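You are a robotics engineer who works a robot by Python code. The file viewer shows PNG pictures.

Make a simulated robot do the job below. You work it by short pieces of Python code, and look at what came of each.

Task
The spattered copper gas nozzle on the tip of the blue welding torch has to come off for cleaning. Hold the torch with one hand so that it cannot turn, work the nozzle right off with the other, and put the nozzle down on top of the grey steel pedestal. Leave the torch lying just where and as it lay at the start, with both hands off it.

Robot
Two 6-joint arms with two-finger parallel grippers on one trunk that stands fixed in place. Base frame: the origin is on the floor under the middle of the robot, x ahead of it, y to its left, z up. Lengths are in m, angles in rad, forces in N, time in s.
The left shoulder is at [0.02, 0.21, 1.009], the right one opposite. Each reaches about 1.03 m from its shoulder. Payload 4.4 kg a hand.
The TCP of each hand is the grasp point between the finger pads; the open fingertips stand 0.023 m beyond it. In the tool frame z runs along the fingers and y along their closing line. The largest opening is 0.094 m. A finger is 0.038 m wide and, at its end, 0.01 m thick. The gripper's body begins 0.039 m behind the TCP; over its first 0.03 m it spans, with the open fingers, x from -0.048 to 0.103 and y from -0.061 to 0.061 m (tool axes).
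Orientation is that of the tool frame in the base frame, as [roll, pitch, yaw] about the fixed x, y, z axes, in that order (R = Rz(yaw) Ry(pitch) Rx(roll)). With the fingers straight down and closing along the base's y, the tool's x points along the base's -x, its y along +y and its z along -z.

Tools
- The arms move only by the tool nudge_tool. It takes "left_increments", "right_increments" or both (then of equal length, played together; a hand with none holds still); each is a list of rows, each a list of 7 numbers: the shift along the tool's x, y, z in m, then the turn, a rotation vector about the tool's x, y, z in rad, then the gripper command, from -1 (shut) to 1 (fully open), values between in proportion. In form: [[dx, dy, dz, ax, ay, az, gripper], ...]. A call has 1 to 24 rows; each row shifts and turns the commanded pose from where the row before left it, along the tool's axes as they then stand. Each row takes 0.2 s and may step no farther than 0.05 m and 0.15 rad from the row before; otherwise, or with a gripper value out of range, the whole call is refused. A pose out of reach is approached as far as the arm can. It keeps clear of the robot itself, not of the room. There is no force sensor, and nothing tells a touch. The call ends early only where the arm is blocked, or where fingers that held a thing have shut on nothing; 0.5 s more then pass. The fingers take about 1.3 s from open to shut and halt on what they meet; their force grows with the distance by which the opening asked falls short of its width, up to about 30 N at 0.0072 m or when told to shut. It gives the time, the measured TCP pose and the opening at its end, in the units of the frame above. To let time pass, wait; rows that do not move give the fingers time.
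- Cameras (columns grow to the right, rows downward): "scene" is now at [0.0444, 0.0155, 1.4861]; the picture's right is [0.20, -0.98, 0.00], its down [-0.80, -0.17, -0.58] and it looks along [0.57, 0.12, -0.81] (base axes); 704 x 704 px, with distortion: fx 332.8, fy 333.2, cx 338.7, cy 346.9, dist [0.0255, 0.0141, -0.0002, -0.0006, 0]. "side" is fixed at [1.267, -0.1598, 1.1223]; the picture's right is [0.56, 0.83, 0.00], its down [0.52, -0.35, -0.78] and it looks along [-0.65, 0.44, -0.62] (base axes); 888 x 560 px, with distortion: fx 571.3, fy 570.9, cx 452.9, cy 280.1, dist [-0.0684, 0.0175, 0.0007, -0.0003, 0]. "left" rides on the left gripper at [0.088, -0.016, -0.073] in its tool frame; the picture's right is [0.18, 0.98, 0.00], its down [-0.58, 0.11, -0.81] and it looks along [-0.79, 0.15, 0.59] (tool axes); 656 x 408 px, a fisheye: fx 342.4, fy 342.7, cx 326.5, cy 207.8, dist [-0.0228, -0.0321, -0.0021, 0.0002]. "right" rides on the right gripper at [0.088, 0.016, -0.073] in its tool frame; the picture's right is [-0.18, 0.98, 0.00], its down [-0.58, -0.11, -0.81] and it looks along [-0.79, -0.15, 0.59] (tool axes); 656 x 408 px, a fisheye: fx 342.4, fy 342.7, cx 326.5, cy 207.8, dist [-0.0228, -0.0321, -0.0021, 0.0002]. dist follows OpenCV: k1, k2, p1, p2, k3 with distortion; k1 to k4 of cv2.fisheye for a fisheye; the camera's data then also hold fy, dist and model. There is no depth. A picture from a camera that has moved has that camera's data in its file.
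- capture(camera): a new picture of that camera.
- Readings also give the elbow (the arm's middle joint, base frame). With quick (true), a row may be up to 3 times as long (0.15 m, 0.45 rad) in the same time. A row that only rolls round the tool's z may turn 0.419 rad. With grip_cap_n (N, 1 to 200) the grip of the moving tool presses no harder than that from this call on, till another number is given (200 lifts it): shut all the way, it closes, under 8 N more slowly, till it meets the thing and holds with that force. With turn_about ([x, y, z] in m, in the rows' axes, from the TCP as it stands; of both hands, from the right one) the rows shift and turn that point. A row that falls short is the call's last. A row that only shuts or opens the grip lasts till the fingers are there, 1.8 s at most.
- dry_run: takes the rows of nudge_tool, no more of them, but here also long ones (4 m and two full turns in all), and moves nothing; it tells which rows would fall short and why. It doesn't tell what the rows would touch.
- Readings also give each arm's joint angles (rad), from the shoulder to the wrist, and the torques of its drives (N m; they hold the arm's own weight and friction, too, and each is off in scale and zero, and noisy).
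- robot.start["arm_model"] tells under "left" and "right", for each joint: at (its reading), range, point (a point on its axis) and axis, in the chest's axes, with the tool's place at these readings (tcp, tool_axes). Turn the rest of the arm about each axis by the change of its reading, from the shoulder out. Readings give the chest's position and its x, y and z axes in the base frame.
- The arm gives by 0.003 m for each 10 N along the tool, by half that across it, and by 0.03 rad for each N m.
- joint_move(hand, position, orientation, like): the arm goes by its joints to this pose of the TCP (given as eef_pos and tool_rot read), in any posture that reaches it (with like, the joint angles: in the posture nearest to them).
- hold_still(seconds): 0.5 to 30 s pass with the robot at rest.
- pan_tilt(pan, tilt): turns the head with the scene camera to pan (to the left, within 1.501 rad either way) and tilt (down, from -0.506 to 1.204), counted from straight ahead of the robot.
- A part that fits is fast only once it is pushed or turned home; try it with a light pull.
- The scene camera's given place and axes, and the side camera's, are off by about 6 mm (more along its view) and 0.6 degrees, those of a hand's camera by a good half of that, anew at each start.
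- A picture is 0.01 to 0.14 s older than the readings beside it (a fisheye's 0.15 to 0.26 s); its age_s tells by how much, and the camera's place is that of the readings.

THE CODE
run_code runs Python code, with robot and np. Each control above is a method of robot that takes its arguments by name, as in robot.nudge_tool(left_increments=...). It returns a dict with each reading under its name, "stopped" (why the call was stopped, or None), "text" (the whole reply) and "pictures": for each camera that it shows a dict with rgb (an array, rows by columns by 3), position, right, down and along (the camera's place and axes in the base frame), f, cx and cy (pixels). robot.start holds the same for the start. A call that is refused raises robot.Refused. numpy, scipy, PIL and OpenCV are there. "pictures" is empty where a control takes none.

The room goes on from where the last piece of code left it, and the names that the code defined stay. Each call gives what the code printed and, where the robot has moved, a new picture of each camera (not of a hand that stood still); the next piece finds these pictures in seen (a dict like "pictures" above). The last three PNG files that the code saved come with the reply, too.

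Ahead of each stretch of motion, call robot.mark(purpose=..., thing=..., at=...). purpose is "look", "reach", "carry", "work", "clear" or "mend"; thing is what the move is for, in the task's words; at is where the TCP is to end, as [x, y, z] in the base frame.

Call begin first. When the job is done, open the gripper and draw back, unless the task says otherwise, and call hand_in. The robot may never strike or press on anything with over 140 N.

Request:
begin()

```text
The code runs in /workdir/runs/start0.
clock: 0.0
left_eef_pos: [0.499, 0.4075, 0.8098]
left_tool_rot: [-3.141, 0.001, -2.77]
left_grip_width: 0.0941
left_joint angles: [0.311, 0.6, 0.0, 2.201, -0.988, 0.401, 0.991]
left_joint torques: [-7.6, -28.31, -0.75, -3.64, -0.28, -0.07, -0.3]
left_elbow: [0.3017, 0.4188, 1.3171]
right_eef_pos: [0.6123, 0.0003, 0.7997]
right_tool_rot: [3.141, 0.0, -2.77]
right_grip_width: 0.0941
right_joint angles: [-0.396, 0.998, 0.0, 1.798, -0.621, 0.574, 0.588]
right_joint torques: [-11.74, -30.23, -0.11, -6.07, -0.01, 0.17, 0.32]
right_elbow: [0.4023, -0.1336, 1.2684]
chest position: [0.0001, 0.0016, 1.0084]
chest axes: [[1.0, 0.0, 0.0], [0.0, 1.0, 0.0], [0.0, 0.0, 1.0]]
head pan, tilt: [0.206, 0.953]
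at 0 s; pictures: scene, right, left, side
```

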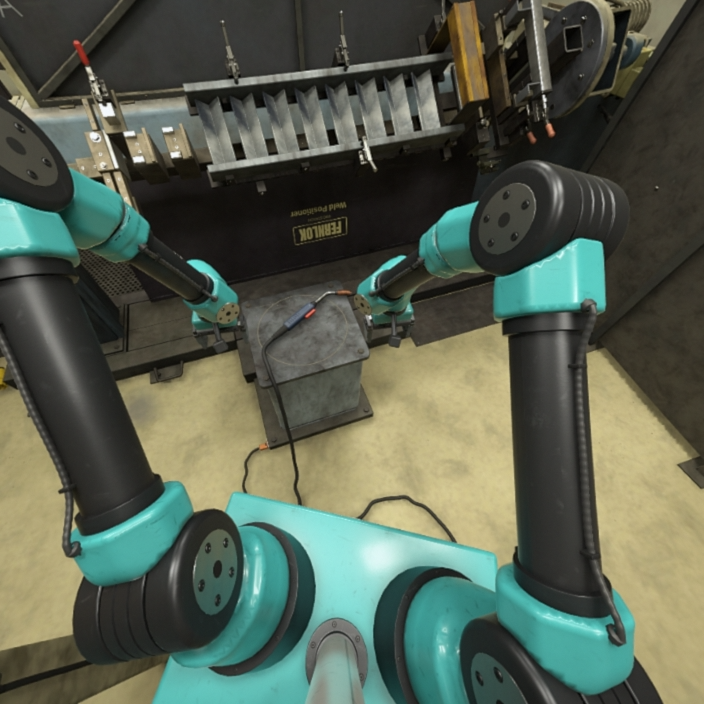

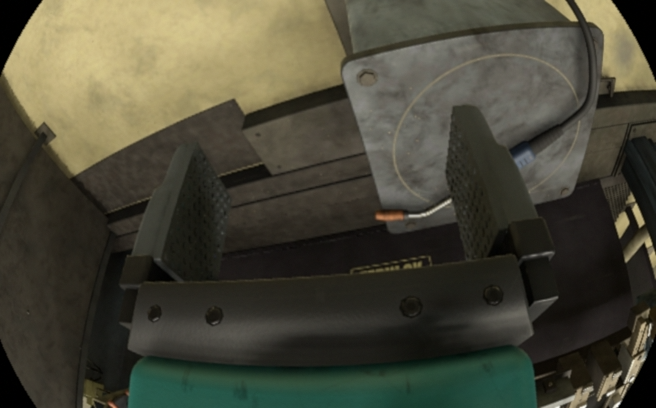

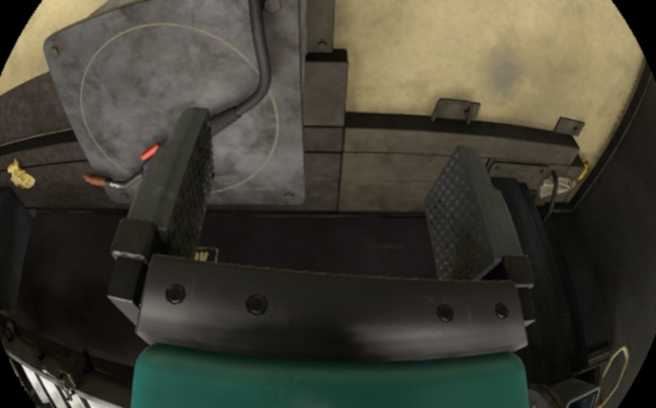

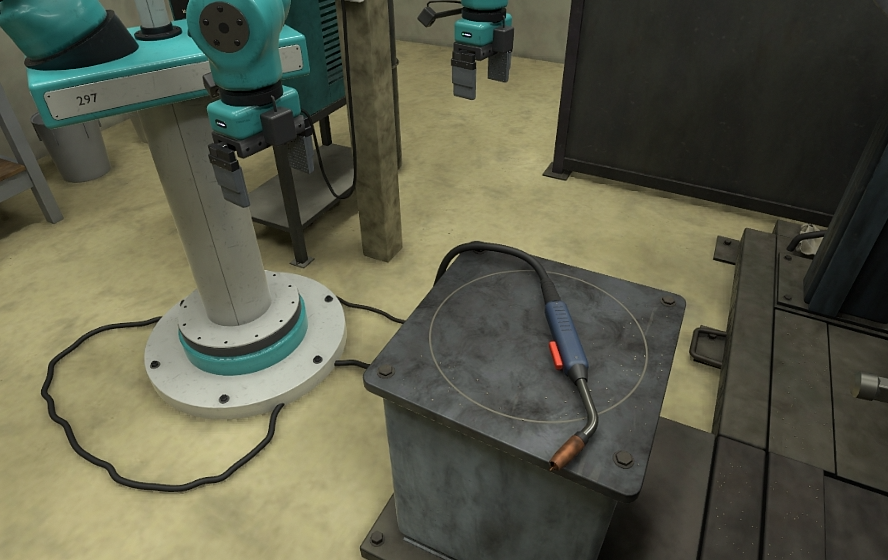

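```python
import numpy as np, cv2
from PIL import Image
S=robot.start
print(S.keys())
for k,v in S['pictures'].items():
    print(k,{a:(b if a!='rgb' else b.shape) for a,b in v.items()})
print(S['arm_model'])
def crop(p,x0,y0,x1,y1,s,name):
    im=Image.fromarray(p['rgb'][y0:y1,x0:x1]).resize(((x1-x0)*s,(y1-y0)*s),Image.BICUBIC); im.save(name)
P=S['pictures']
crop(P['side'],480,260,660,500,5,'a.png')
crop(P['scene'],230,270,390,400,6,'b.png')
crop(P['right'],340,120,560,250,5,'c.png')
```

```text
dict_keys(['stopped', 'text', 'clock', 'left_eef_pos', 'left_tool_rot', 'left_grip_width', 'left_joint angles', 'left_joint torques', 'left_elbow', 'right_eef_pos', 'right_tool_rot', 'right_grip_width', 'right_joint angles', 'right_joint torques', 'right_elbow', 'chest position', 'chest axes', 'head pan, tilt', 'pictures', 'arm_model'])
scene {'position': array([0.0444, 0.0155, 1.4861]), 'right': array([ 0.2039, -0.979 ,  0.    ]), 'down': array([-0.7975, -0.1661, -0.58  ]), 'along': array([ 0.5678,  0.1183, -0.8146]), 'f': 332.8, 'cx': 338.7, 'cy': 346.9, 'fy': 333.2, 'dist': array([ 0.0255,  0.0141, -0.0002, -0.0006,  0.    ]), 'model': 'radial', 'age_s': 0.037, 'rgb': (704, 704, 3)}
right {'position': array([ 0.5256, -0.0167,  0.8717]), 'right': array([-1.835e-01,  9.830e-01,  6.000e-04]), 'down': array([0.5822, 0.1083, 0.8058]), 'along': array([ 0.792 ,  0.1482, -0.5923]), 'f': 342.4, 'cx': 326.5, 'cy': 207.8, 'fy': 342.7, 'dist': array([-0.0228, -0.0321, -0.0021,  0.0002]), 'model': 'fisheye', 'age_s': 0.193, 'rgb': (408, 656, 3)}
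left {'position': array([0.4238, 0.362 , 0.8804]), 'right': array([-5.282e-01,  8.491e-01, -2.000e-04]), 'down': array([0.5018, 0.3124, 0.8066]), 'along': array([ 0.6849,  0.426 , -0.5911]), 'f': 342.4, 'cx': 326.5, 'cy': 207.8, 'fy': 342.7, 'dist': array([-0.0228, -0.0321, -0.0021,  0.0002]), 'model': 'fisheye', 'age_s': 0.2, 'rgb': (408, 656, 3)}
side {'position': array([ 1.267 , -0.1598,  1.1223]), 'right': array([0.5564, 0.8309, 0.    ]), 'down': array([ 0.5166, -0.346 , -0.7832]), 'along': array([-0.6507,  0.4358, -0.6218]), 'f': 571.3, 'cx': 452.9, 'cy': 280.1, 'fy': 570.9, 'dist': array([-0.0684,  0.0175,  0.0007, -0.0003,  0.    ]), 'model': 'radial', 'age_s': 0.034, 'rgb': (560, 888, 3)}
{'left': {'at': [0.31015, 0.60022, 0.0, 2.20086, -0.98768, 0.40177, 0.99152], 'range': [[-2.25147, 2.25147], [-1.46608, 2.05949], [0.0, 0.0], [0.03491, 2.56563], [-2.86234, 2.86234], [-2.00713, 2.00713], [-3.00197, 3.00197]], 'point': [[0.02, 0.1484, -0.1677], [0.02, 0.2096, 0.0], [0.0954, 0.272, 0.1005], [0.3037, 0.4194, 0.3095], [0.3782, 0.4083, 0.2093], [0.4994, 0.4085, -0.0226], [0.4994, 0.4084, -0.0926]], 'axis': [[0.0, 0.3429, 0.9394], [-0.3053, 0.8945, -0.3265], [0.0, 0.0, 0.0], [-0.3053, 0.8945, -0.3265], [-0.3181, 0.2274, 0.9204], [0.5812, 0.8137, -0.0002], [0.0001, 0.0002, 1.0]], 'slides': [False, False, False, False, False, False, False], 'tcp': [0.4994, 0.4084, -0.1996], 'tool_axes': [[-0.9319, -0.3628, 0.0002], [-0.3628, 0.9319, -0.0001], [-0.0001, -0.0002, -1.0]]}, 'right': {'at': [-0.39671, 0.99833, 0.0, 1.79821, -0.62064, 0.57509, 0.58853], 'range': [[-2.25147, 2.25147], [-1.46608, 2.05949], [0.0, 0.0], [0.03491, 2.56563], [-2.86234, 2.86234], [-2.00713, 2.00713], [-3.00197, 3.00197]], 'point': [[0.02, -0.1484, -0.1677], [0.02, -0.2096, 0.0], [0.1288, -0.1929, 0.087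], [0.403, -0.1339, 0.2606], [0.4756, -0.0719, 0.1793], [0.612, -0.0002, -0.0321], [0.612, -0.0002, -0.1021]], 'axis': [[0.0, 0.3429, -0.9394], [-0.3864, 0.8664, 0.3163], [0.0, 0.0, 0.0], [-0.3864, 0.8664, 0.3163], [0.3119, 0.4454, -0.8392], [-0.8191, 0.5737, 0.0], [-0.0001, 0.0, -1.0]], 'slides': [False, False, False, False, False, False, False], 'tcp': [0.612, -0.0002, -0.2091], 'tool_axes': [[-0.9319, -0.3628, 0.0001], [-0.3628, 0.9319, 0.0], [-0.0001, 0.0, -1.0]]}}
at 0 s; pictures: a.png, b.png, c.png
```

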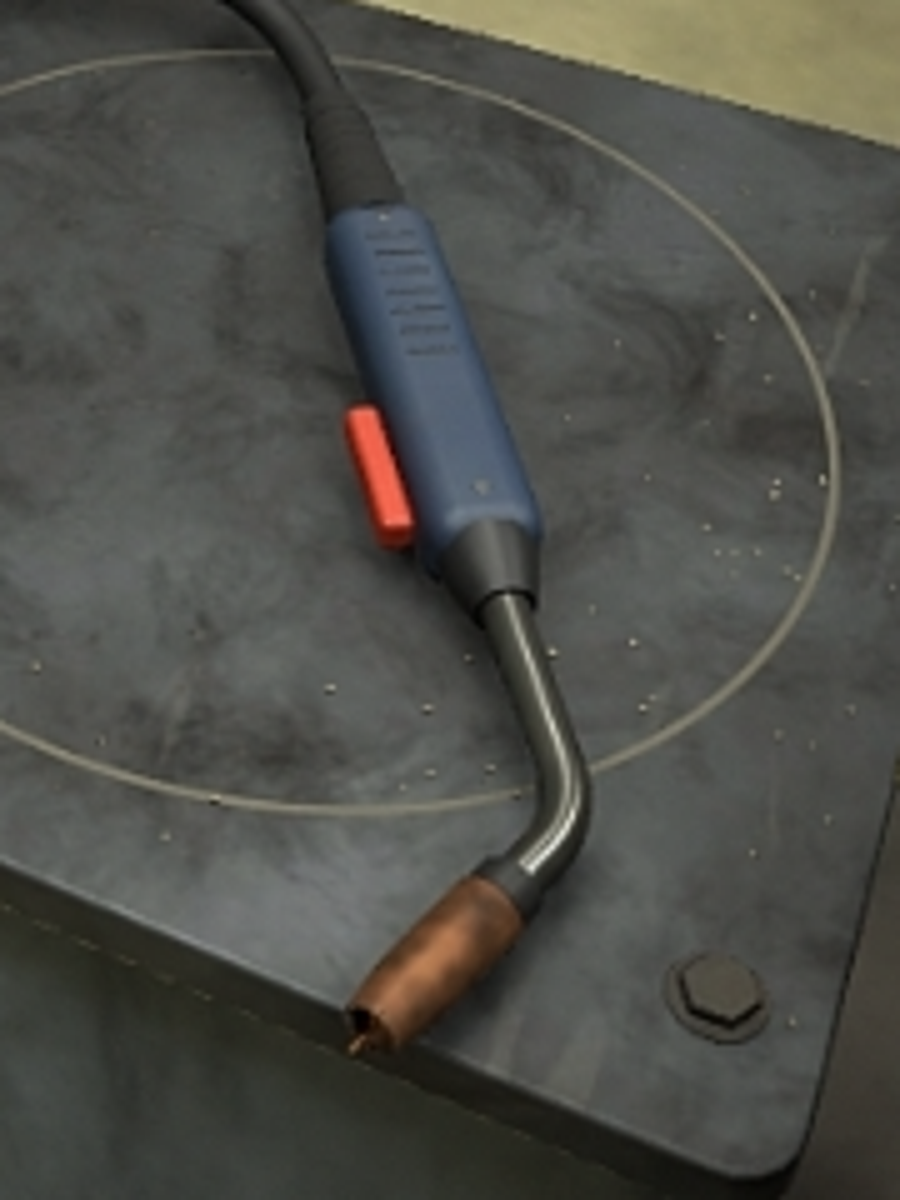

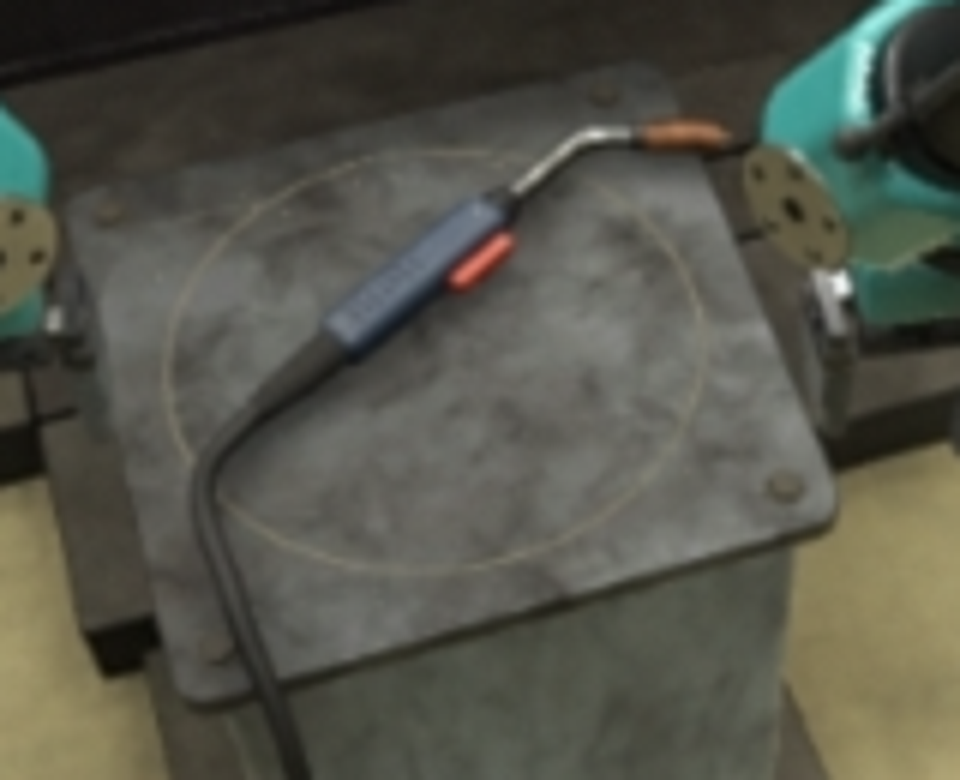

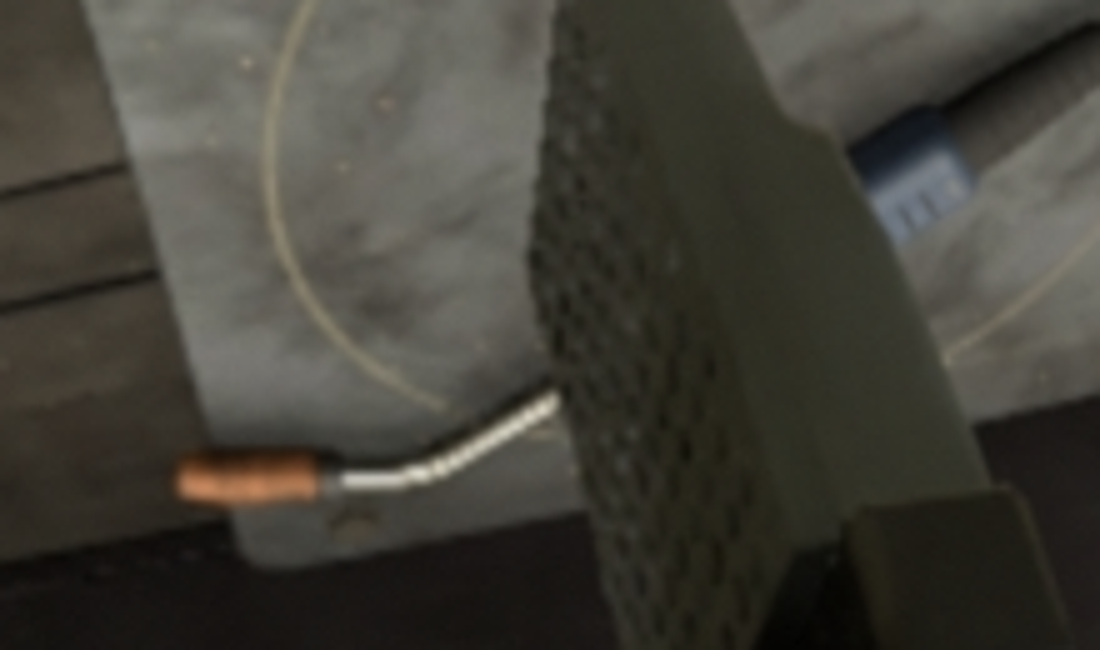

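```python
from scipy.spatial.transform import Rotation as Rot
def ray(p,u,v):
    K=np.array([[p['f'],0,p['cx']],[0,p['fy'],p['cy']],[0,0,1]])
    pt=np.array([[[u,v]]],float)
    if p['model']=='fisheye': x=cv2.fisheye.undistortPoints(pt,K,np.array(p['dist'],float))[0,0]
    else: x=cv2.undistortPoints(pt,K,np.array(p['dist'],float))[0,0]
    d=x[0]*np.array(p['right'])+x[1]*np.array(p['down'])+np.array(p['along'])
    return np.array(p['position']),d/np.linalg.norm(d)
def proj(p,X):
    X=np.atleast_2d(X)-p['position']
    c=np.stack([X@p['right'],X@p['down'],X@p['along']],1)
    K=np.array([[p['f'],0,p['cx']],[0,p['fy'],p['cy']],[0,0,1]])
    if p['model']=='fisheye': o=cv2.fisheye.projectPoints(c[:,None,:].copy(),np.zeros(3),np.zeros(3),K,np.array(p['dist'],float))[0]
    else: o=cv2.projectPoints(c,np.zeros(3),np.zeros(3),K,np.array(p['dist'],float))[0]
    return o[:,0,:]
def tri(obs):
    A=np.zeros((3,3));b=np.zeros(3);R=[]
    for p,u,v in obs:
        o,d=ray(p,u,v);M=np.eye(3)-np.outer(d,d);A+=M;b+=M@o;R.append((o,M))
    X=np.linalg.solve(A,b)
    return X,[round(float(np.linalg.norm(M@(X-o))),4) for o,M in R]
def onz(p,u,v,z):
    o,d=ray(p,u,v);return o+d*(z-o[2])/d[2]
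from PIL import ImageDraw
def gcrop(p,x0,y0,x1,y1,s,name,step=10,pts=None,gain=1.0):
    a=np.clip(p['rgb'][y0:y1,x0:x1].astype(float)*gain,0,255).astype(np.uint8)
    im=Image.fromarray(a).resize(((x1-x0)*s,(y1-y0)*s),Image.BICUBIC)
    d=ImageDraw.Draw(im)
    for x in range((x0+step-1)//step*step,x1,step):
        X=(x-x0+.5)*s; d.line([(X,0),(X,8)],fill=(255,255,0)); d.text((X+2,8),str(x),fill=(255,255,0))
    for y in range((y0+step-1)//step*step,y1,step):
        Y=(y-y0+.5)*s; d.line([(0,Y),(8,Y)],fill=(255,255,0)); d.text((10,Y-5),str(y),fill=(255,255,0))
    if pts is not None:
        for u,v in pts:
            X=(u-x0+.5)*s;Y=(v-y0+.5)*s
            d.ellipse([X-2,Y-2,X+2,Y+2],fill=(0,255,0))
    im.save(name)
gcrop(P['left'],30,0,330,230,4,'a.png',20,gain=1.4)
gcrop(P['right'],330,10,620,250,4,'b.png',20,gain=1.3)
gcrop(P['side'],350,230,700,510,3,'c.png',20,gain=1.4)
```

```text
at 0 s; pictures: a.png, b.png, c.png
```

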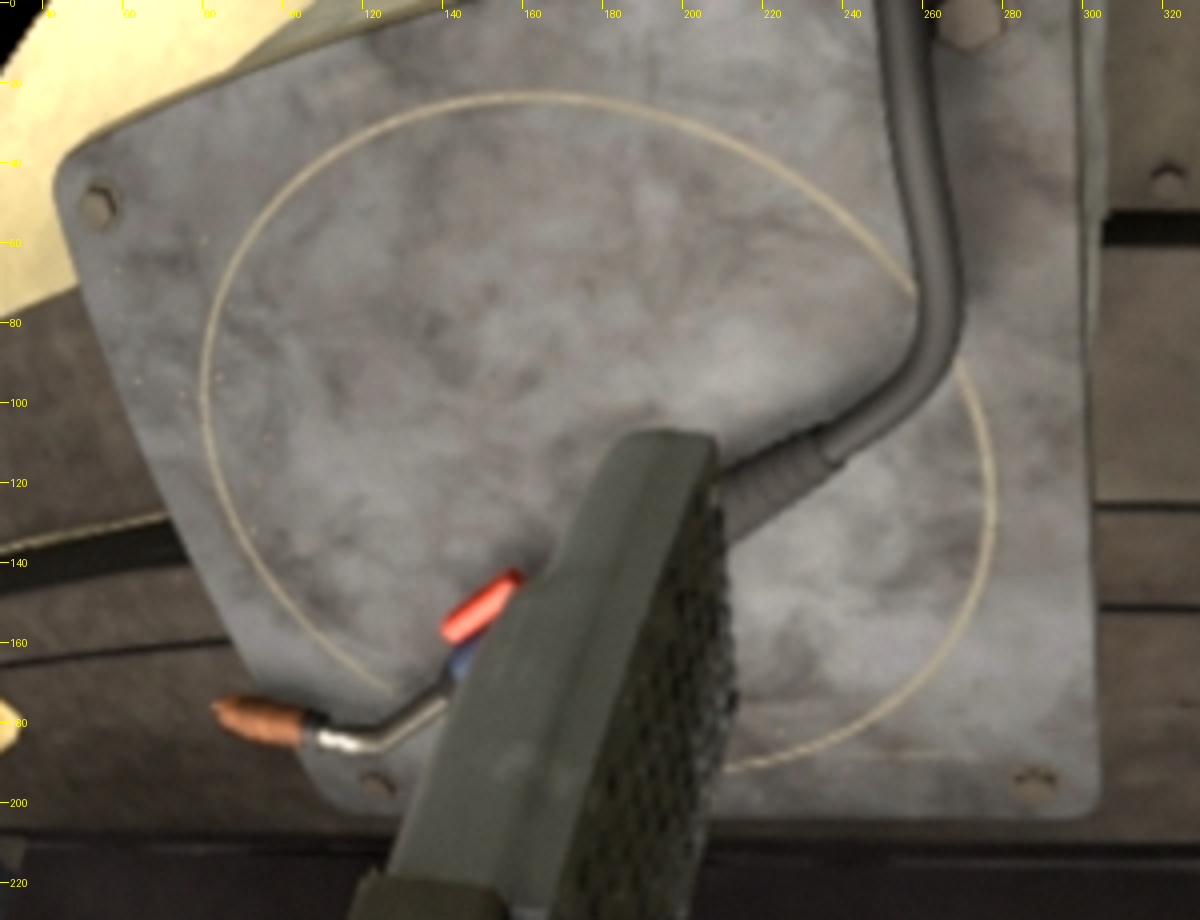

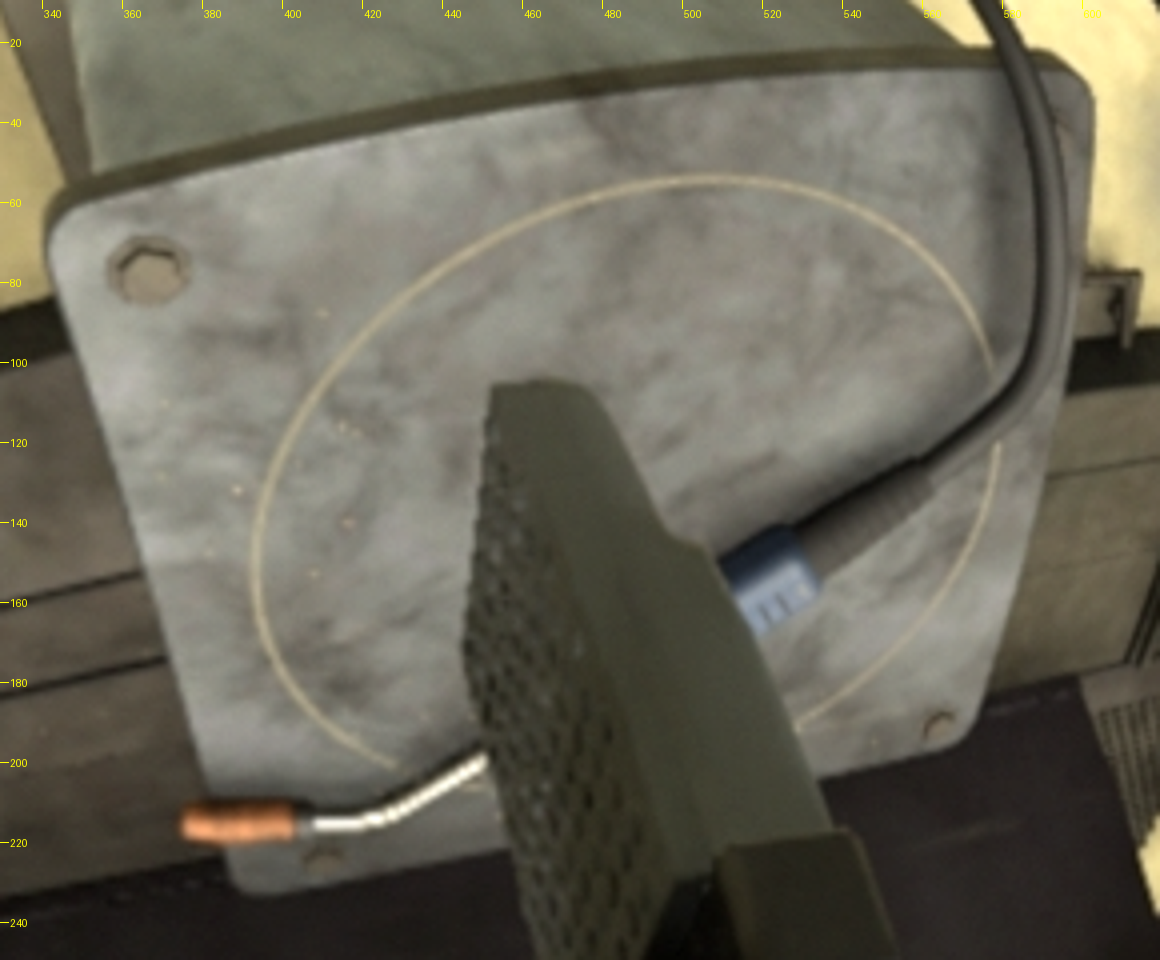

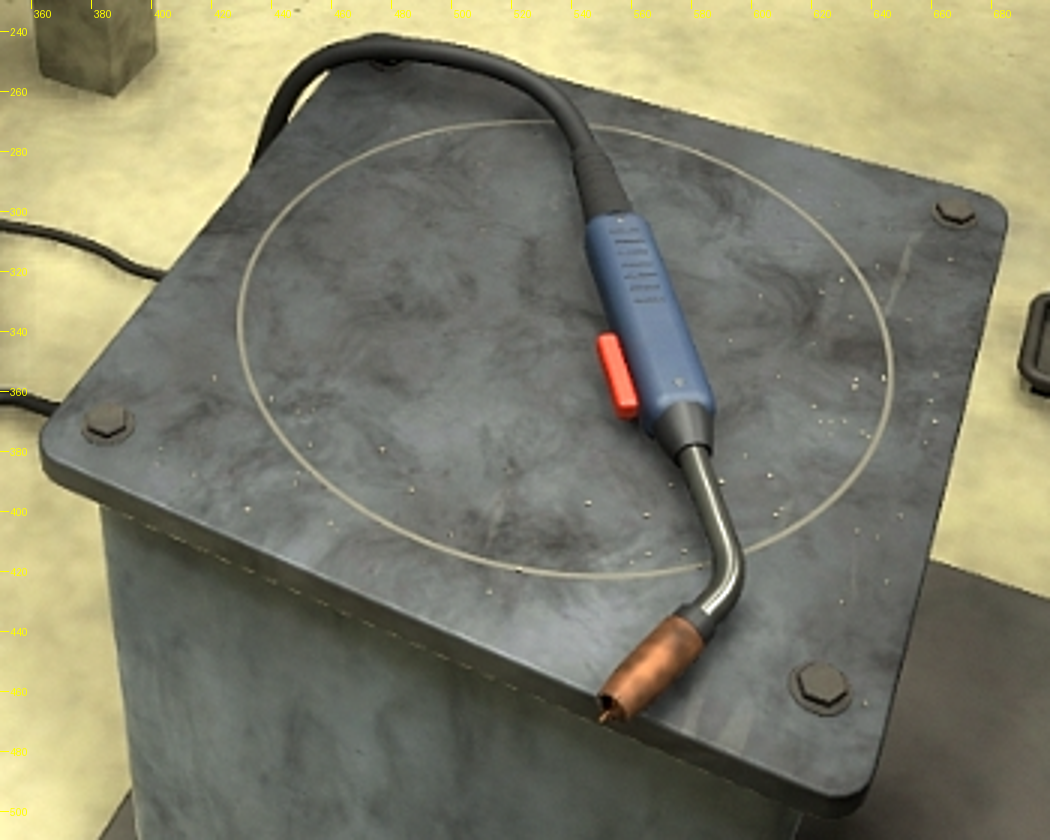

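```python
def px(x0,y0,s,X,Y): return (x0+X/s-.5,y0+Y/s-.5)
sd=lambda X,Y:('side',)+px(350,230,3,X,Y)
sd5=lambda X,Y:('side',)+px(480,260,5,X,Y)
rt=lambda X,Y:('right',)+px(330,10,4,X,Y)
rt5=lambda X,Y:('right',)+px(340,120,5,X,Y)
lf=lambda X,Y:('left',)+px(30,0,4,X,Y)
sc=lambda X,Y:('scene',)+px(230,270,6,X,Y)
F={'A':[sd(106,418),rt(149,274),lf(97,207),sc(785,486)],
'B':[sd(823,683),rt(322,861),lf(375,785),sc(604,94)],
'C':[sd(956,208),rt(940,727),lf(1035,783),sc(109,211)],
'nb':[sd5(497,902),rt5(318,478),lf(303,727),sc(643,136)],
'nt':[sd5(367,1030),rt5(178,479),lf(217,709),sc(730,137)],
'neck0':[sd5(506,605),sc(513,194)],
'bootend':[sd5(325,105),rt(925,475),lf(832,447),sc(255,404)],
'hrear':[sd5(384,216),rt(803,592),sc(334,328)],
'trigF':[sd5(398,527),lf(447,635),sc(510,238)],
'trigR':[sd5(361,411),lf(518,578),sc(453,283)],
}
for k,o in F.items():
    X,e=tri([(P[c],u,v) for c,u,v in o]);print(k,X.round(4),e)
from scipy.optimize import least_squares
def adj(p,d):
    q=dict(p);R=Rot.from_rotvec(d[3:]).as_matrix()
    q['position']=p['position']+d[:3]
    for a in('right','down','along'):q[a]=R@p[a]
    return q
cams=['side','scene','left','right'];keys=list(F)
X0=np.array([tri([(P[c],u,v) for c,u,v in F[k]])[0] for k in keys])
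def res(x):
    r=[];Q={}
    for i,c in enumerate(cams):
        d=x[6*i:6*i+6];Q[c]=adj(P[c],d);s=1 if i<2 else .55
        r+=list(d[:3]/(.004*s))+list(d[3:]/(.007*s))
    for j,k in enumerate(keys):
        X=x[24+3*j:27+3*j]
        for c,u,v in F[k]: r+=list((proj(Q[c],X)[0]-[u,v])/(0.4 if k in 'ABC' else .8))
    return np.array(r)
sol=least_squares(res,np.r_[np.zeros(24),X0.ravel()])
print(sol.cost,sol.x[:24].reshape(4,6).round(4))
Q={c:adj(P[c],sol.x[6*i:6*i+6]) for i,c in enumerate(cams)}
XP={k:sol.x[24+3*j:27+3*j] for j,k in enumerate(keys)}
for k in keys:print(k,XP[k].round(4))
```

```text
A [0.7385 0.0779 0.5008] [0.0034, 0.0043, 0.0055, 0.0059]
B [1.0401 0.2556 0.5021] [0.0024, 0.0071, 0.0055, 0.0062]
C [0.8643 0.5535 0.5018] [0.0035, 0.007, 0.0029, 0.0054]
nb [0.9932 0.2182 0.5152] [0.0014, 0.0053, 0.0035, 0.006]
nt [1.0035 0.1646 0.516 ] [0.0011, 0.0032, 0.0054, 0.0057]
neck0 [0.9183 0.2926 0.5119] [0.0013, 0.0013]
bootend [0.7208 0.4023 0.5137] [0.0058, 0.0054, 0.0044, 0.0047]
hrear [0.7836 0.3679 0.5246] [0.0032, 0.0087, 0.008]
trigF [0.8816 0.2861 0.5167] [0.0031, 0.0059, 0.0035]
trigR [0.8376 0.3114 0.514 ] [0.0034, 0.0043, 0.0025]
14.185628440256302 [[ 0.0033 -0.0029  0.001   0.003  -0.0024 -0.0055]
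 [ 0.0021  0.0002 -0.0004 -0.002  -0.0049 -0.0002]
 [-0.0009 -0.0018  0.0007  0.0009  0.0018 -0.0025]
 [-0.0008  0.0026 -0.0009 -0.0025 -0.0009  0.0044]]
A [0.7409 0.0781 0.5008]
B [1.0445 0.2558 0.5013]
C [0.8687 0.5556 0.4998]
nb [0.9977 0.2186 0.5141]
nt [1.0077 0.1659 0.5149]
neck0 [0.9262 0.2913 0.5145]
bootend [0.7236 0.4031 0.5121]
hrear [0.7887 0.3687 0.5251]
trigF [0.8878 0.2851 0.5163]
trigR [0.8435 0.3104 0.5129]
at 0 s; pictures: none, as the robot has not moved
```

```python
def pose(r,h): return np.array(r[h+'_eef_pos']),Rot.from_euler('xyz',r[h+'_tool_rot']).as_matrix()
pL,RL=pose(S,'left');pR,RR=pose(S,'right')
tp=np.array([[0,0,0],[.019,.047,.023],[-.019,.047,.023],[.019,-.047,.023],[-.019,-.047,.023],[.088,-.016,-.073],[.103,-.016,-.039],[.103,-.016,-.069]])
gcrop(Q['side'],405,0,525,110,8,'a.png',10,pts=proj(Q['side'],pL+tp@RL.T),gain=1.5)
gcrop(Q['side'],195,80,325,215,7,'b.png',10,pts=proj(Q['side'],pR+tp[:5]@RR.T),gain=1.5)
# ring fit to find top height
def ringpts(p,c,r,z):
    out=[];g=p['rgb'].astype(np.float32);g=g[...,0]*1.0+g[...,1]*.5-g[...,2]*1.0
    for a in np.linspace(0,2*np.pi,120,endpoint=False):
        rr=np.linspace(r-.012,r+.012,97)
        X=np.c_[c[0]+rr*np.cos(a),c[1]+rr*np.sin(a),np.full(97,z)]
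        uv=proj(p,X).astype(np.float32)
        v=cv2.remap(g,uv[:,0][None],uv[:,1][None],cv2.INTER_CUBIC)[0]
        i=v.argmax()
        if 10<i<86 and v[i]-max(v[:6].mean(),v[-6:].mean())>15: out.append(uv[i])
    return np.array(out)
cen=(XP['A']+XP['C'])/2;print(cen)
r0=np.linalg.norm((onz(Q['side'],*px(350,230,3,240,310),.494)-cen)[:2]);print(r0)
RP={c:ringpts(Q[c],cen,r0,.494) for c in cams};print({c:len(v) for c,v in RP.items()})
RY={c:[ray(Q[c],*uv) for uv in RP[c]] for c in cams}
def rr(x): return np.array([np.linalg.norm((o+d*(x[2]-o[2])/d[2])[:2]-x[:2])-x[3] for c in cams for o,d in RY[c]])
s=least_squares(rr,[cen[0],cen[1],.494,r0],loss='soft_l1',f_scale=.001);print(s.x,np.median(abs(s.fun)))
# top-down rectified at axis height
def topdown(p,z,x0,x1,y0,y1,res=.0005):
    xs=np.arange(x0,x1,res);ys=np.arange(y1,y0,-res);XX,YY=np.meshgrid(xs,ys)
    uv=proj(p,np.c_[XX.ravel(),YY.ravel(),np.full(XX.size,z)]).astype(np.float32).reshape(*XX.shape,2)
    return cv2.remap(p['rgb'],uv[...,0],uv[...,1],cv2.INTER_CUBIC)
Image.fromarray(np.vstack([topdown(Q[c],.513,.66,1.06,.14,.44) for c in('side','scene')])).save('c.png')
```

```text
[0.80480597 0.31685362 0.50026426]
0.17056132743065605
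{'side': 111, 'scene': 10, 'left': 82, 'right': 75}
[0.80695413 0.31469337 0.49607599 0.16962321] 0.0005007954523925107
at 0 s; pictures: a.png, b.png, c.png
```

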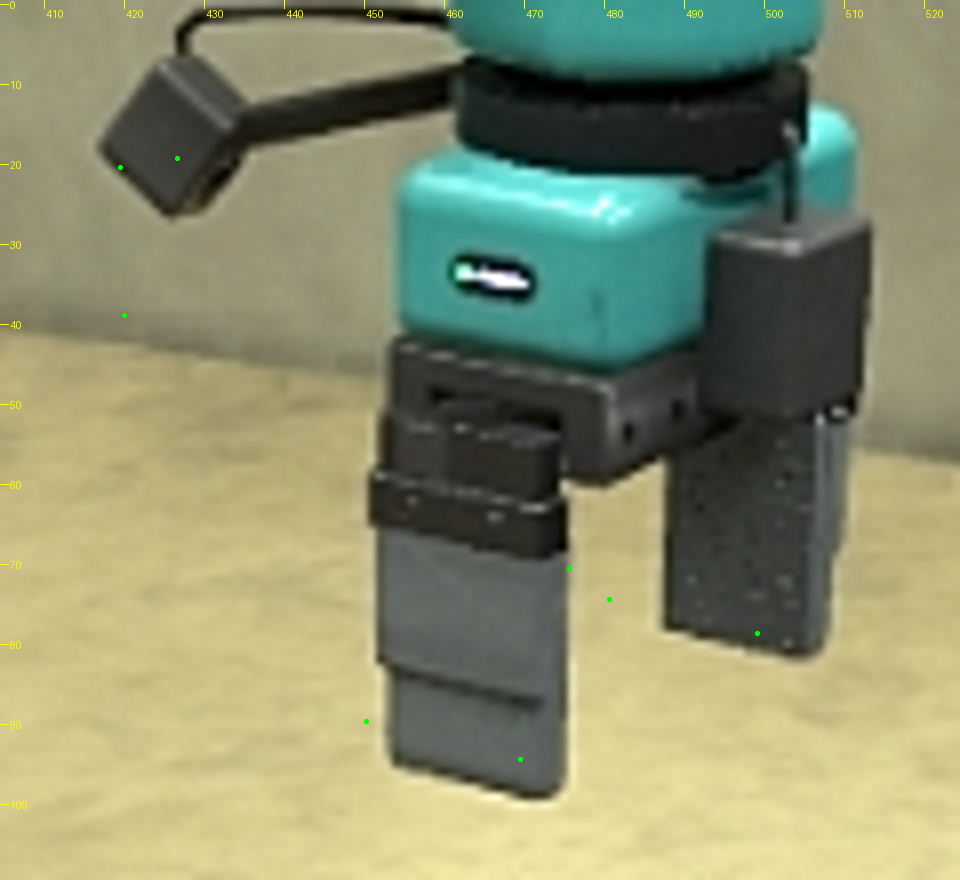

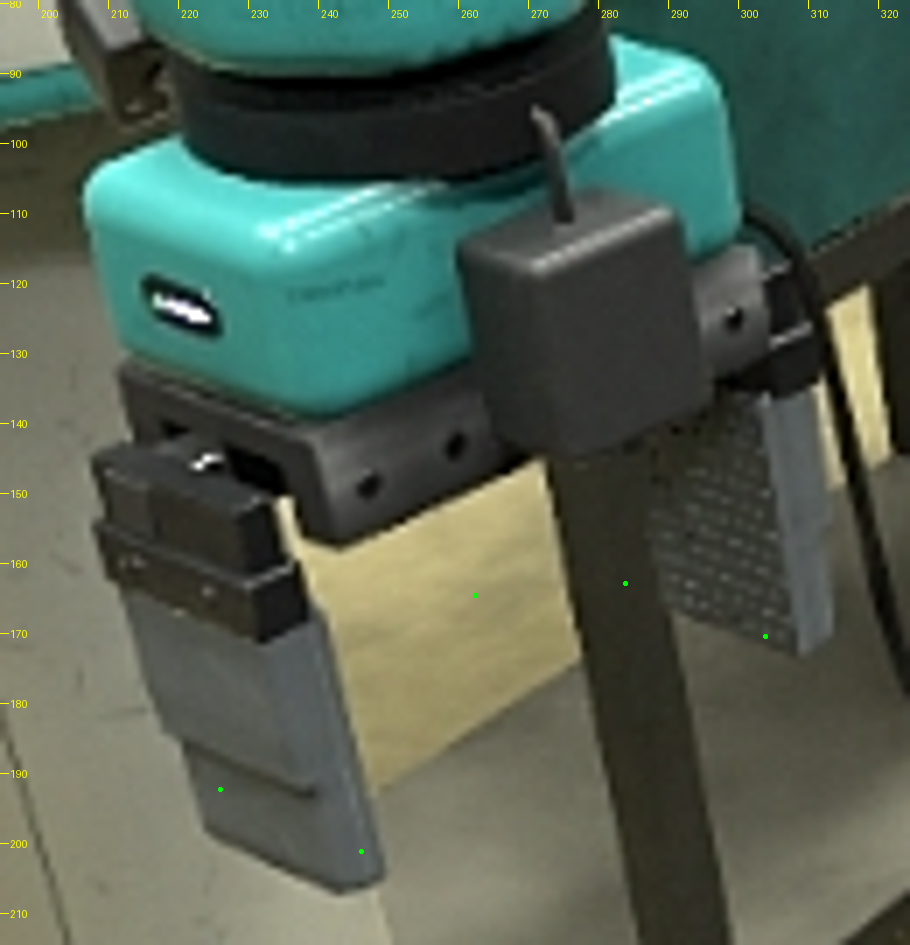

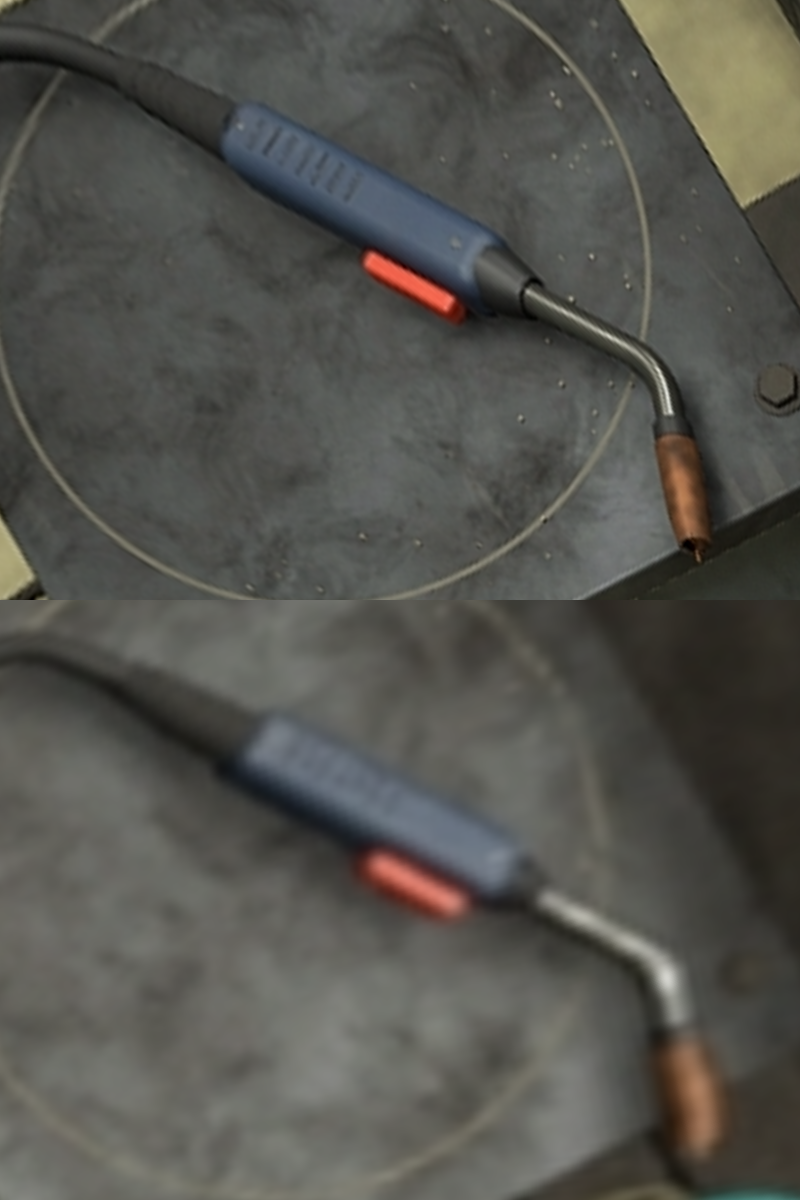

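```python
KN=[('side',pL+RL@np.array([.019,.047,.023]),px(405,0,8,664,630)),
    ('side',pL+RL@np.array([-.019,.047,.023]),px(405,0,8,812,661)),
    ('side',pL+RL@np.array([.019,-.057,.023]),px(405,0,8,390,766)),
    ('side',pL+RL@np.array([-.019,-.057,.023]),px(405,0,8,546,803)),
    ('side',pR+RR@np.array([-.019,.047,.023]),px(195,80,7,803,658)),
    ('side',pR+RR@np.array([.019,-.057,.023]),px(195,80,7,204,832)),
    ('side',pR+RR@np.array([-.019,-.057,.023]),px(195,80,7,349,898))]
def bundle():
    def res(x):
        r=[];Q={}
        for i,c in enumerate(cams):
            d=x[6*i:6*i+6];Q[c]=adj(P[c],d);s=1 if i<2 else .55
            p=P[c]
            r+=[d[:3]@p['right']/(.003*s),d[:3]@p['down']/(.003*s),d[:3]@p['along']/(.006*s)]+list(d[3:]/(.006*s))
        for j,k in enumerate(keys):
            X=x[24+3*j:27+3*j]
            for c,u,v in F[k]: r+=list((proj(Q[c],X)[0]-[u,v])/(0.4 if k in 'ABC' else .9))
        for c,X,uv in KN: r+=list((proj(Q[c],X)[0]-uv)/1.0)
        return np.array(r)
    return least_squares(res,np.r_[np.zeros(24),X0.ravel()])
sol=bundle()
print(sol.cost,sol.x[:24].reshape(4,6).round(4),sol.fun[-14:].round(1))
Q={c:adj(P[c],sol.x[6*i:6*i+6]) for i,c in enumerate(cams)}
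XP={k:sol.x[24+3*j:27+3*j] for j,k in enumerate(keys)}
for k in keys:print(k,XP[k].round(4))
RY={c:[ray(Q[c],*uv) for uv in RP[c]] for c in cams}
s=least_squares(rr,[cen[0],cen[1],.494,r0],loss='soft_l1',f_scale=.001);print(s.x,np.median(abs(s.fun)))
gcrop(Q['left'],100,80,560,320,3,'a.png',20,pts=proj(Q['left'],pL+tp[:5]@RL.T),gain=1.5)
gcrop(Q['right'],100,80,560,320,3,'b.png',20,pts=proj(Q['right'],pR+tp[:5]@RR.T),gain=1.5)
```

```text
21.35471624821367 [[-0.0016 -0.0016 -0.0009  0.0064  0.0022  0.0034]
 [ 0.002  -0.0002 -0.0014 -0.0036 -0.0045  0.0002]
 [-0.0044 -0.0048  0.0035 -0.0013  0.0012 -0.0039]
 [-0.0049 -0.      0.0027 -0.0012 -0.0006  0.0067]] [-0.7 -0.3 -0.6  0.2 -0.4 -0.3 -0.6 -0.  -0.2  0.   0.4  0.1 -0.2 -0.1]
A [0.735  0.0755 0.5069]
B [1.0353 0.2525 0.5083]
C [0.8588 0.548  0.5084]
nb [0.9893 0.2156 0.5207]
nt [0.9996 0.1634 0.5213]
neck0 [0.9177 0.2872 0.5214]
bootend [0.7161 0.3976 0.5199]
hrear [0.7808 0.3629 0.5327]
trigF [0.8797 0.2811 0.5232]
trigR [0.8354 0.3061 0.5199]
[0.79937854 0.31019012 0.50350251 0.16821858] 0.0005683957063594564
at 0 s; pictures: a.png, b.png
```

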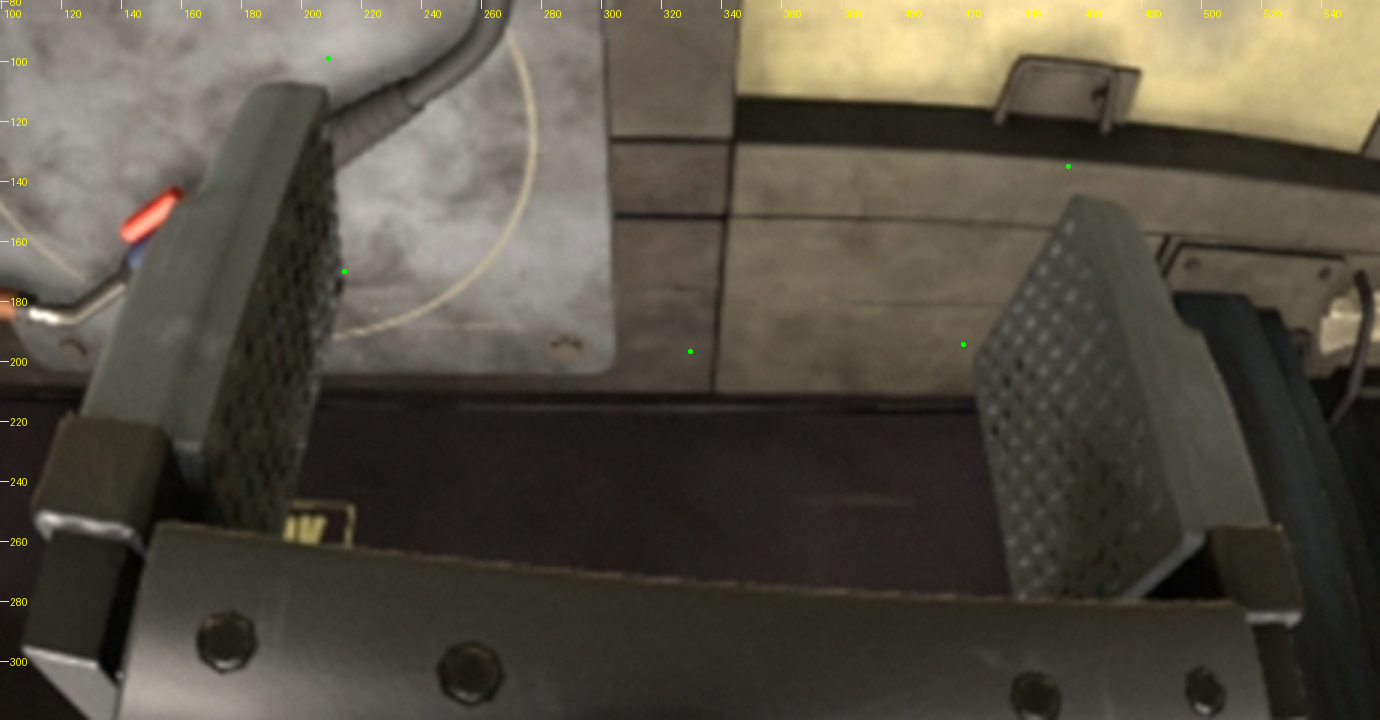

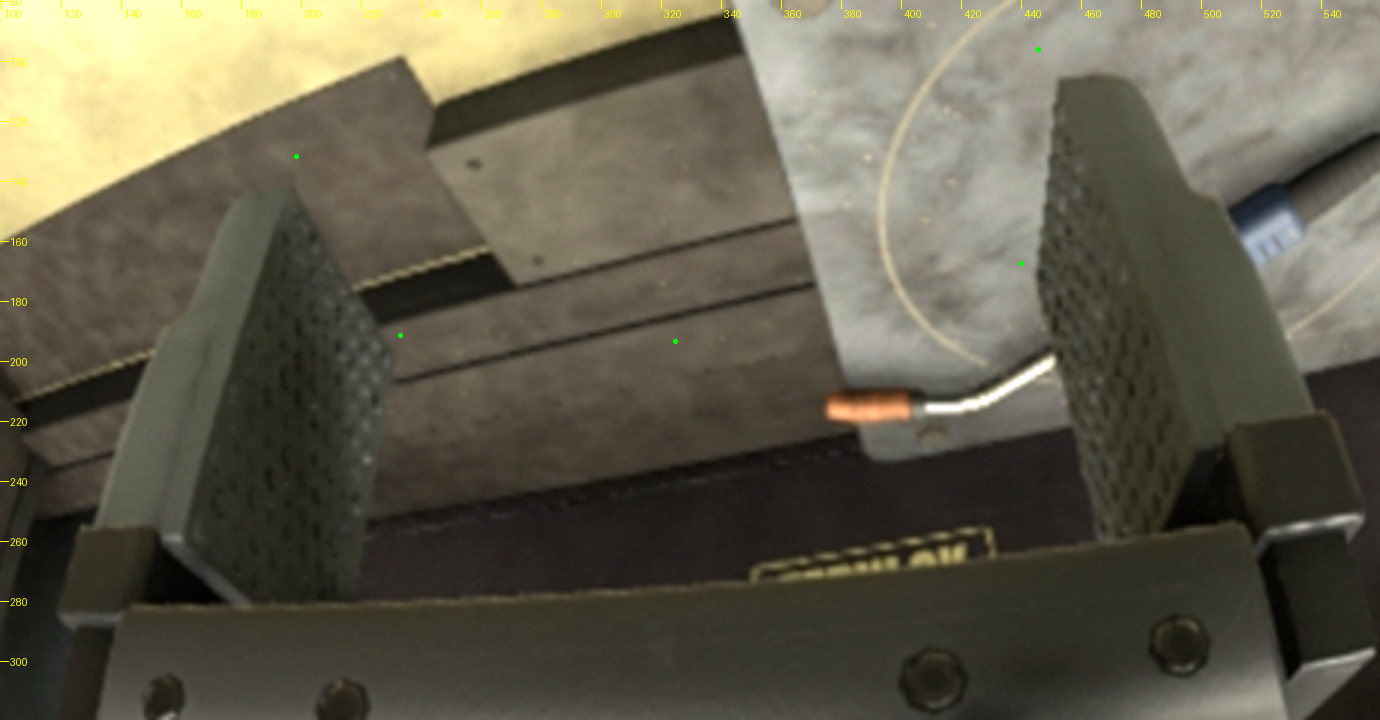

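```python
h3=lambda X,Y:px(100,80,3,X,Y)
FT={'left':[(1,-1,h3(327,85)),(-1,-1,h3(343,287)),(1,1,h3(1073,196)),(-1,1,h3(973,362))],
    'right':[(1,-1,h3(291,184)),(-1,-1,h3(394,353)),(1,1,h3(1059,77)),(-1,1,h3(1037,282))]}
BT={'left':[h3(227,640),h3(470,672),h3(1035,708),h3(1206,690),h3(158,521),h3(1245,601)],
    'right':[h3(163,698),h3(342,706),h3(933,679),h3(1179,644),h3(128,606),h3(1243,522)]}
TP={'left':(pL,RL),'right':(pR,RR)}
n=len(keys)
def handres(Qc,c,g,p0,R0):
    r=[]
    for sx,sy,uv in FT[c]: r+=list((proj(Qc,p0+R0@np.array([sx*g[0],sy*g[9],g[1]]))[0]-uv)/1.2)
    pts=[[g[2],-g[4],g[3]],[g[2],-g[5],g[3]],[g[2],g[5],g[3]],[g[2],g[4],g[3]],[g[6],-g[7],g[8]],[g[6],g[7],g[8]]]
    for X,uv in zip(pts,BT[c]): r+=list((proj(Qc,p0+R0@np.array(X))[0]-uv)/.8)
    return r
def res(x):
    r=[];Q={};g=x[24+3*n:]
    for i,c in enumerate(cams):
        d=x[6*i:6*i+6];Q[c]=adj(P[c],d);s=1 if i<2 else .55;p=P[c]
        r+=[d[:3]@p['right']/(.003*s),d[:3]@p['down']/(.003*s),d[:3]@p['along']/(.006*s)]+list(d[3:]/(.006*s))
    for j,k in enumerate(keys):
        X=x[24+3*j:27+3*j]
        for c,u,v in F[k]: r+=list((proj(Q[c],X)[0]-[u,v])/(0.4 if k in 'ABC' else .9))
    for c,X,uv in KN: r+=list((proj(Q[c],X)[0]-uv)/1.0)
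    r+=[(g[0]-.0185)/.001,(g[1]-.023)/.0005,(g[8]+.039)/.002,(g[9]-.047)/.0003]
    for c in('left','right'): r+=handres(Q[c],c,g,*TP[c])
    return np.array(r)
g0=[.019,.023,.025,-.048,.04,.025,.025,.05,-.039,.047]
sol=least_squares(res,np.r_[np.zeros(24),X0.ravel(),g0])
print(sol.cost,sol.x[:24].reshape(4,6).round(4),sol.fun[-58:].round(1),sol.x[-10:].round(4))
Q={c:adj(P[c],sol.x[6*i:6*i+6]) for i,c in enumerate(cams)}
XP={k:sol.x[24+3*j:27+3*j] for j,k in enumerate(keys)}
cov=np.linalg.inv(sol.jac.T@sol.jac)
for j,k in enumerate(keys):print(k,XP[k].round(4),np.sqrt(np.diag(cov))[24+3*j:27+3*j].round(4))
RY={c:[ray(Q[c],*uv) for uv in RP[c]] for c in cams}
s=least_squares(rr,[cen[0],cen[1],.494,r0],loss='soft_l1',f_scale=.001);print(s.x,np.median(abs(s.fun)))
```

```text
40.10381190187791 [[-0.001  -0.0011 -0.0023  0.0038  0.005   0.003 ]
 [ 0.0025 -0.0002 -0.0023 -0.0046 -0.0033  0.0005]
 [-0.0047 -0.006   0.0014 -0.0025  0.002  -0.0027]
 [-0.0045 -0.0012 -0.0013  0.0003 -0.0013  0.0084]] [-0.6 -0.7 -0.5 -0.3 -0.4 -0.7 -0.5 -0.5 -0.  -0.   0.7  0.3  0.   0.
 -0.5 -1.3 -0.1  0.9  0.3 -0.1  0.3 -0.3  0.9 -0.6  0.1 -0.6 -0.6  0.7
 -0.1  0.9  0.5 -3.5  0.   1.3  0.1 -0.1 -1.1  1.1  0.9  0.   0.8  0.4
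 -0.1  0.1  0.  -0.2  0.4  0.4  0.1  0.2 -0.3 -0.1 -0.1 -0.  -1.1 -0.1
 -0.  -0.7] [ 0.018   0.0224  0.026  -0.0482  0.0388  0.0213  0.0251  0.0465 -0.0391
  0.0473]
A [0.7339 0.0746 0.5059] [0.0009 0.0006 0.001 ]
B [1.0342 0.2518 0.5061] [0.0014 0.0011 0.0014]
C [0.8579 0.547  0.506 ] [0.0012 0.0013 0.0014]
nb [0.9881 0.2149 0.5186] [0.0016 0.0013 0.0017]
nt [0.9984 0.1628 0.5193] [0.0016 0.0013 0.0017]
neck0 [0.9167 0.2865 0.5195] [0.0022 0.0025 0.0032]
bootend [0.7152 0.3964 0.518 ] [0.0013 0.0012 0.0016]
hrear [0.7799 0.3619 0.5308] [0.0015 0.0018 0.0019]
trigF [0.8786 0.2803 0.5213] [0.0016 0.0014 0.0017]
trigR [0.8343 0.3053 0.5182] [0.0016 0.0013 0.0017]
[0.79823129 0.30909091 0.50199619 0.16803252] 0.0004610053818577958
at 0 s; pictures: none, as the robot has not moved
```

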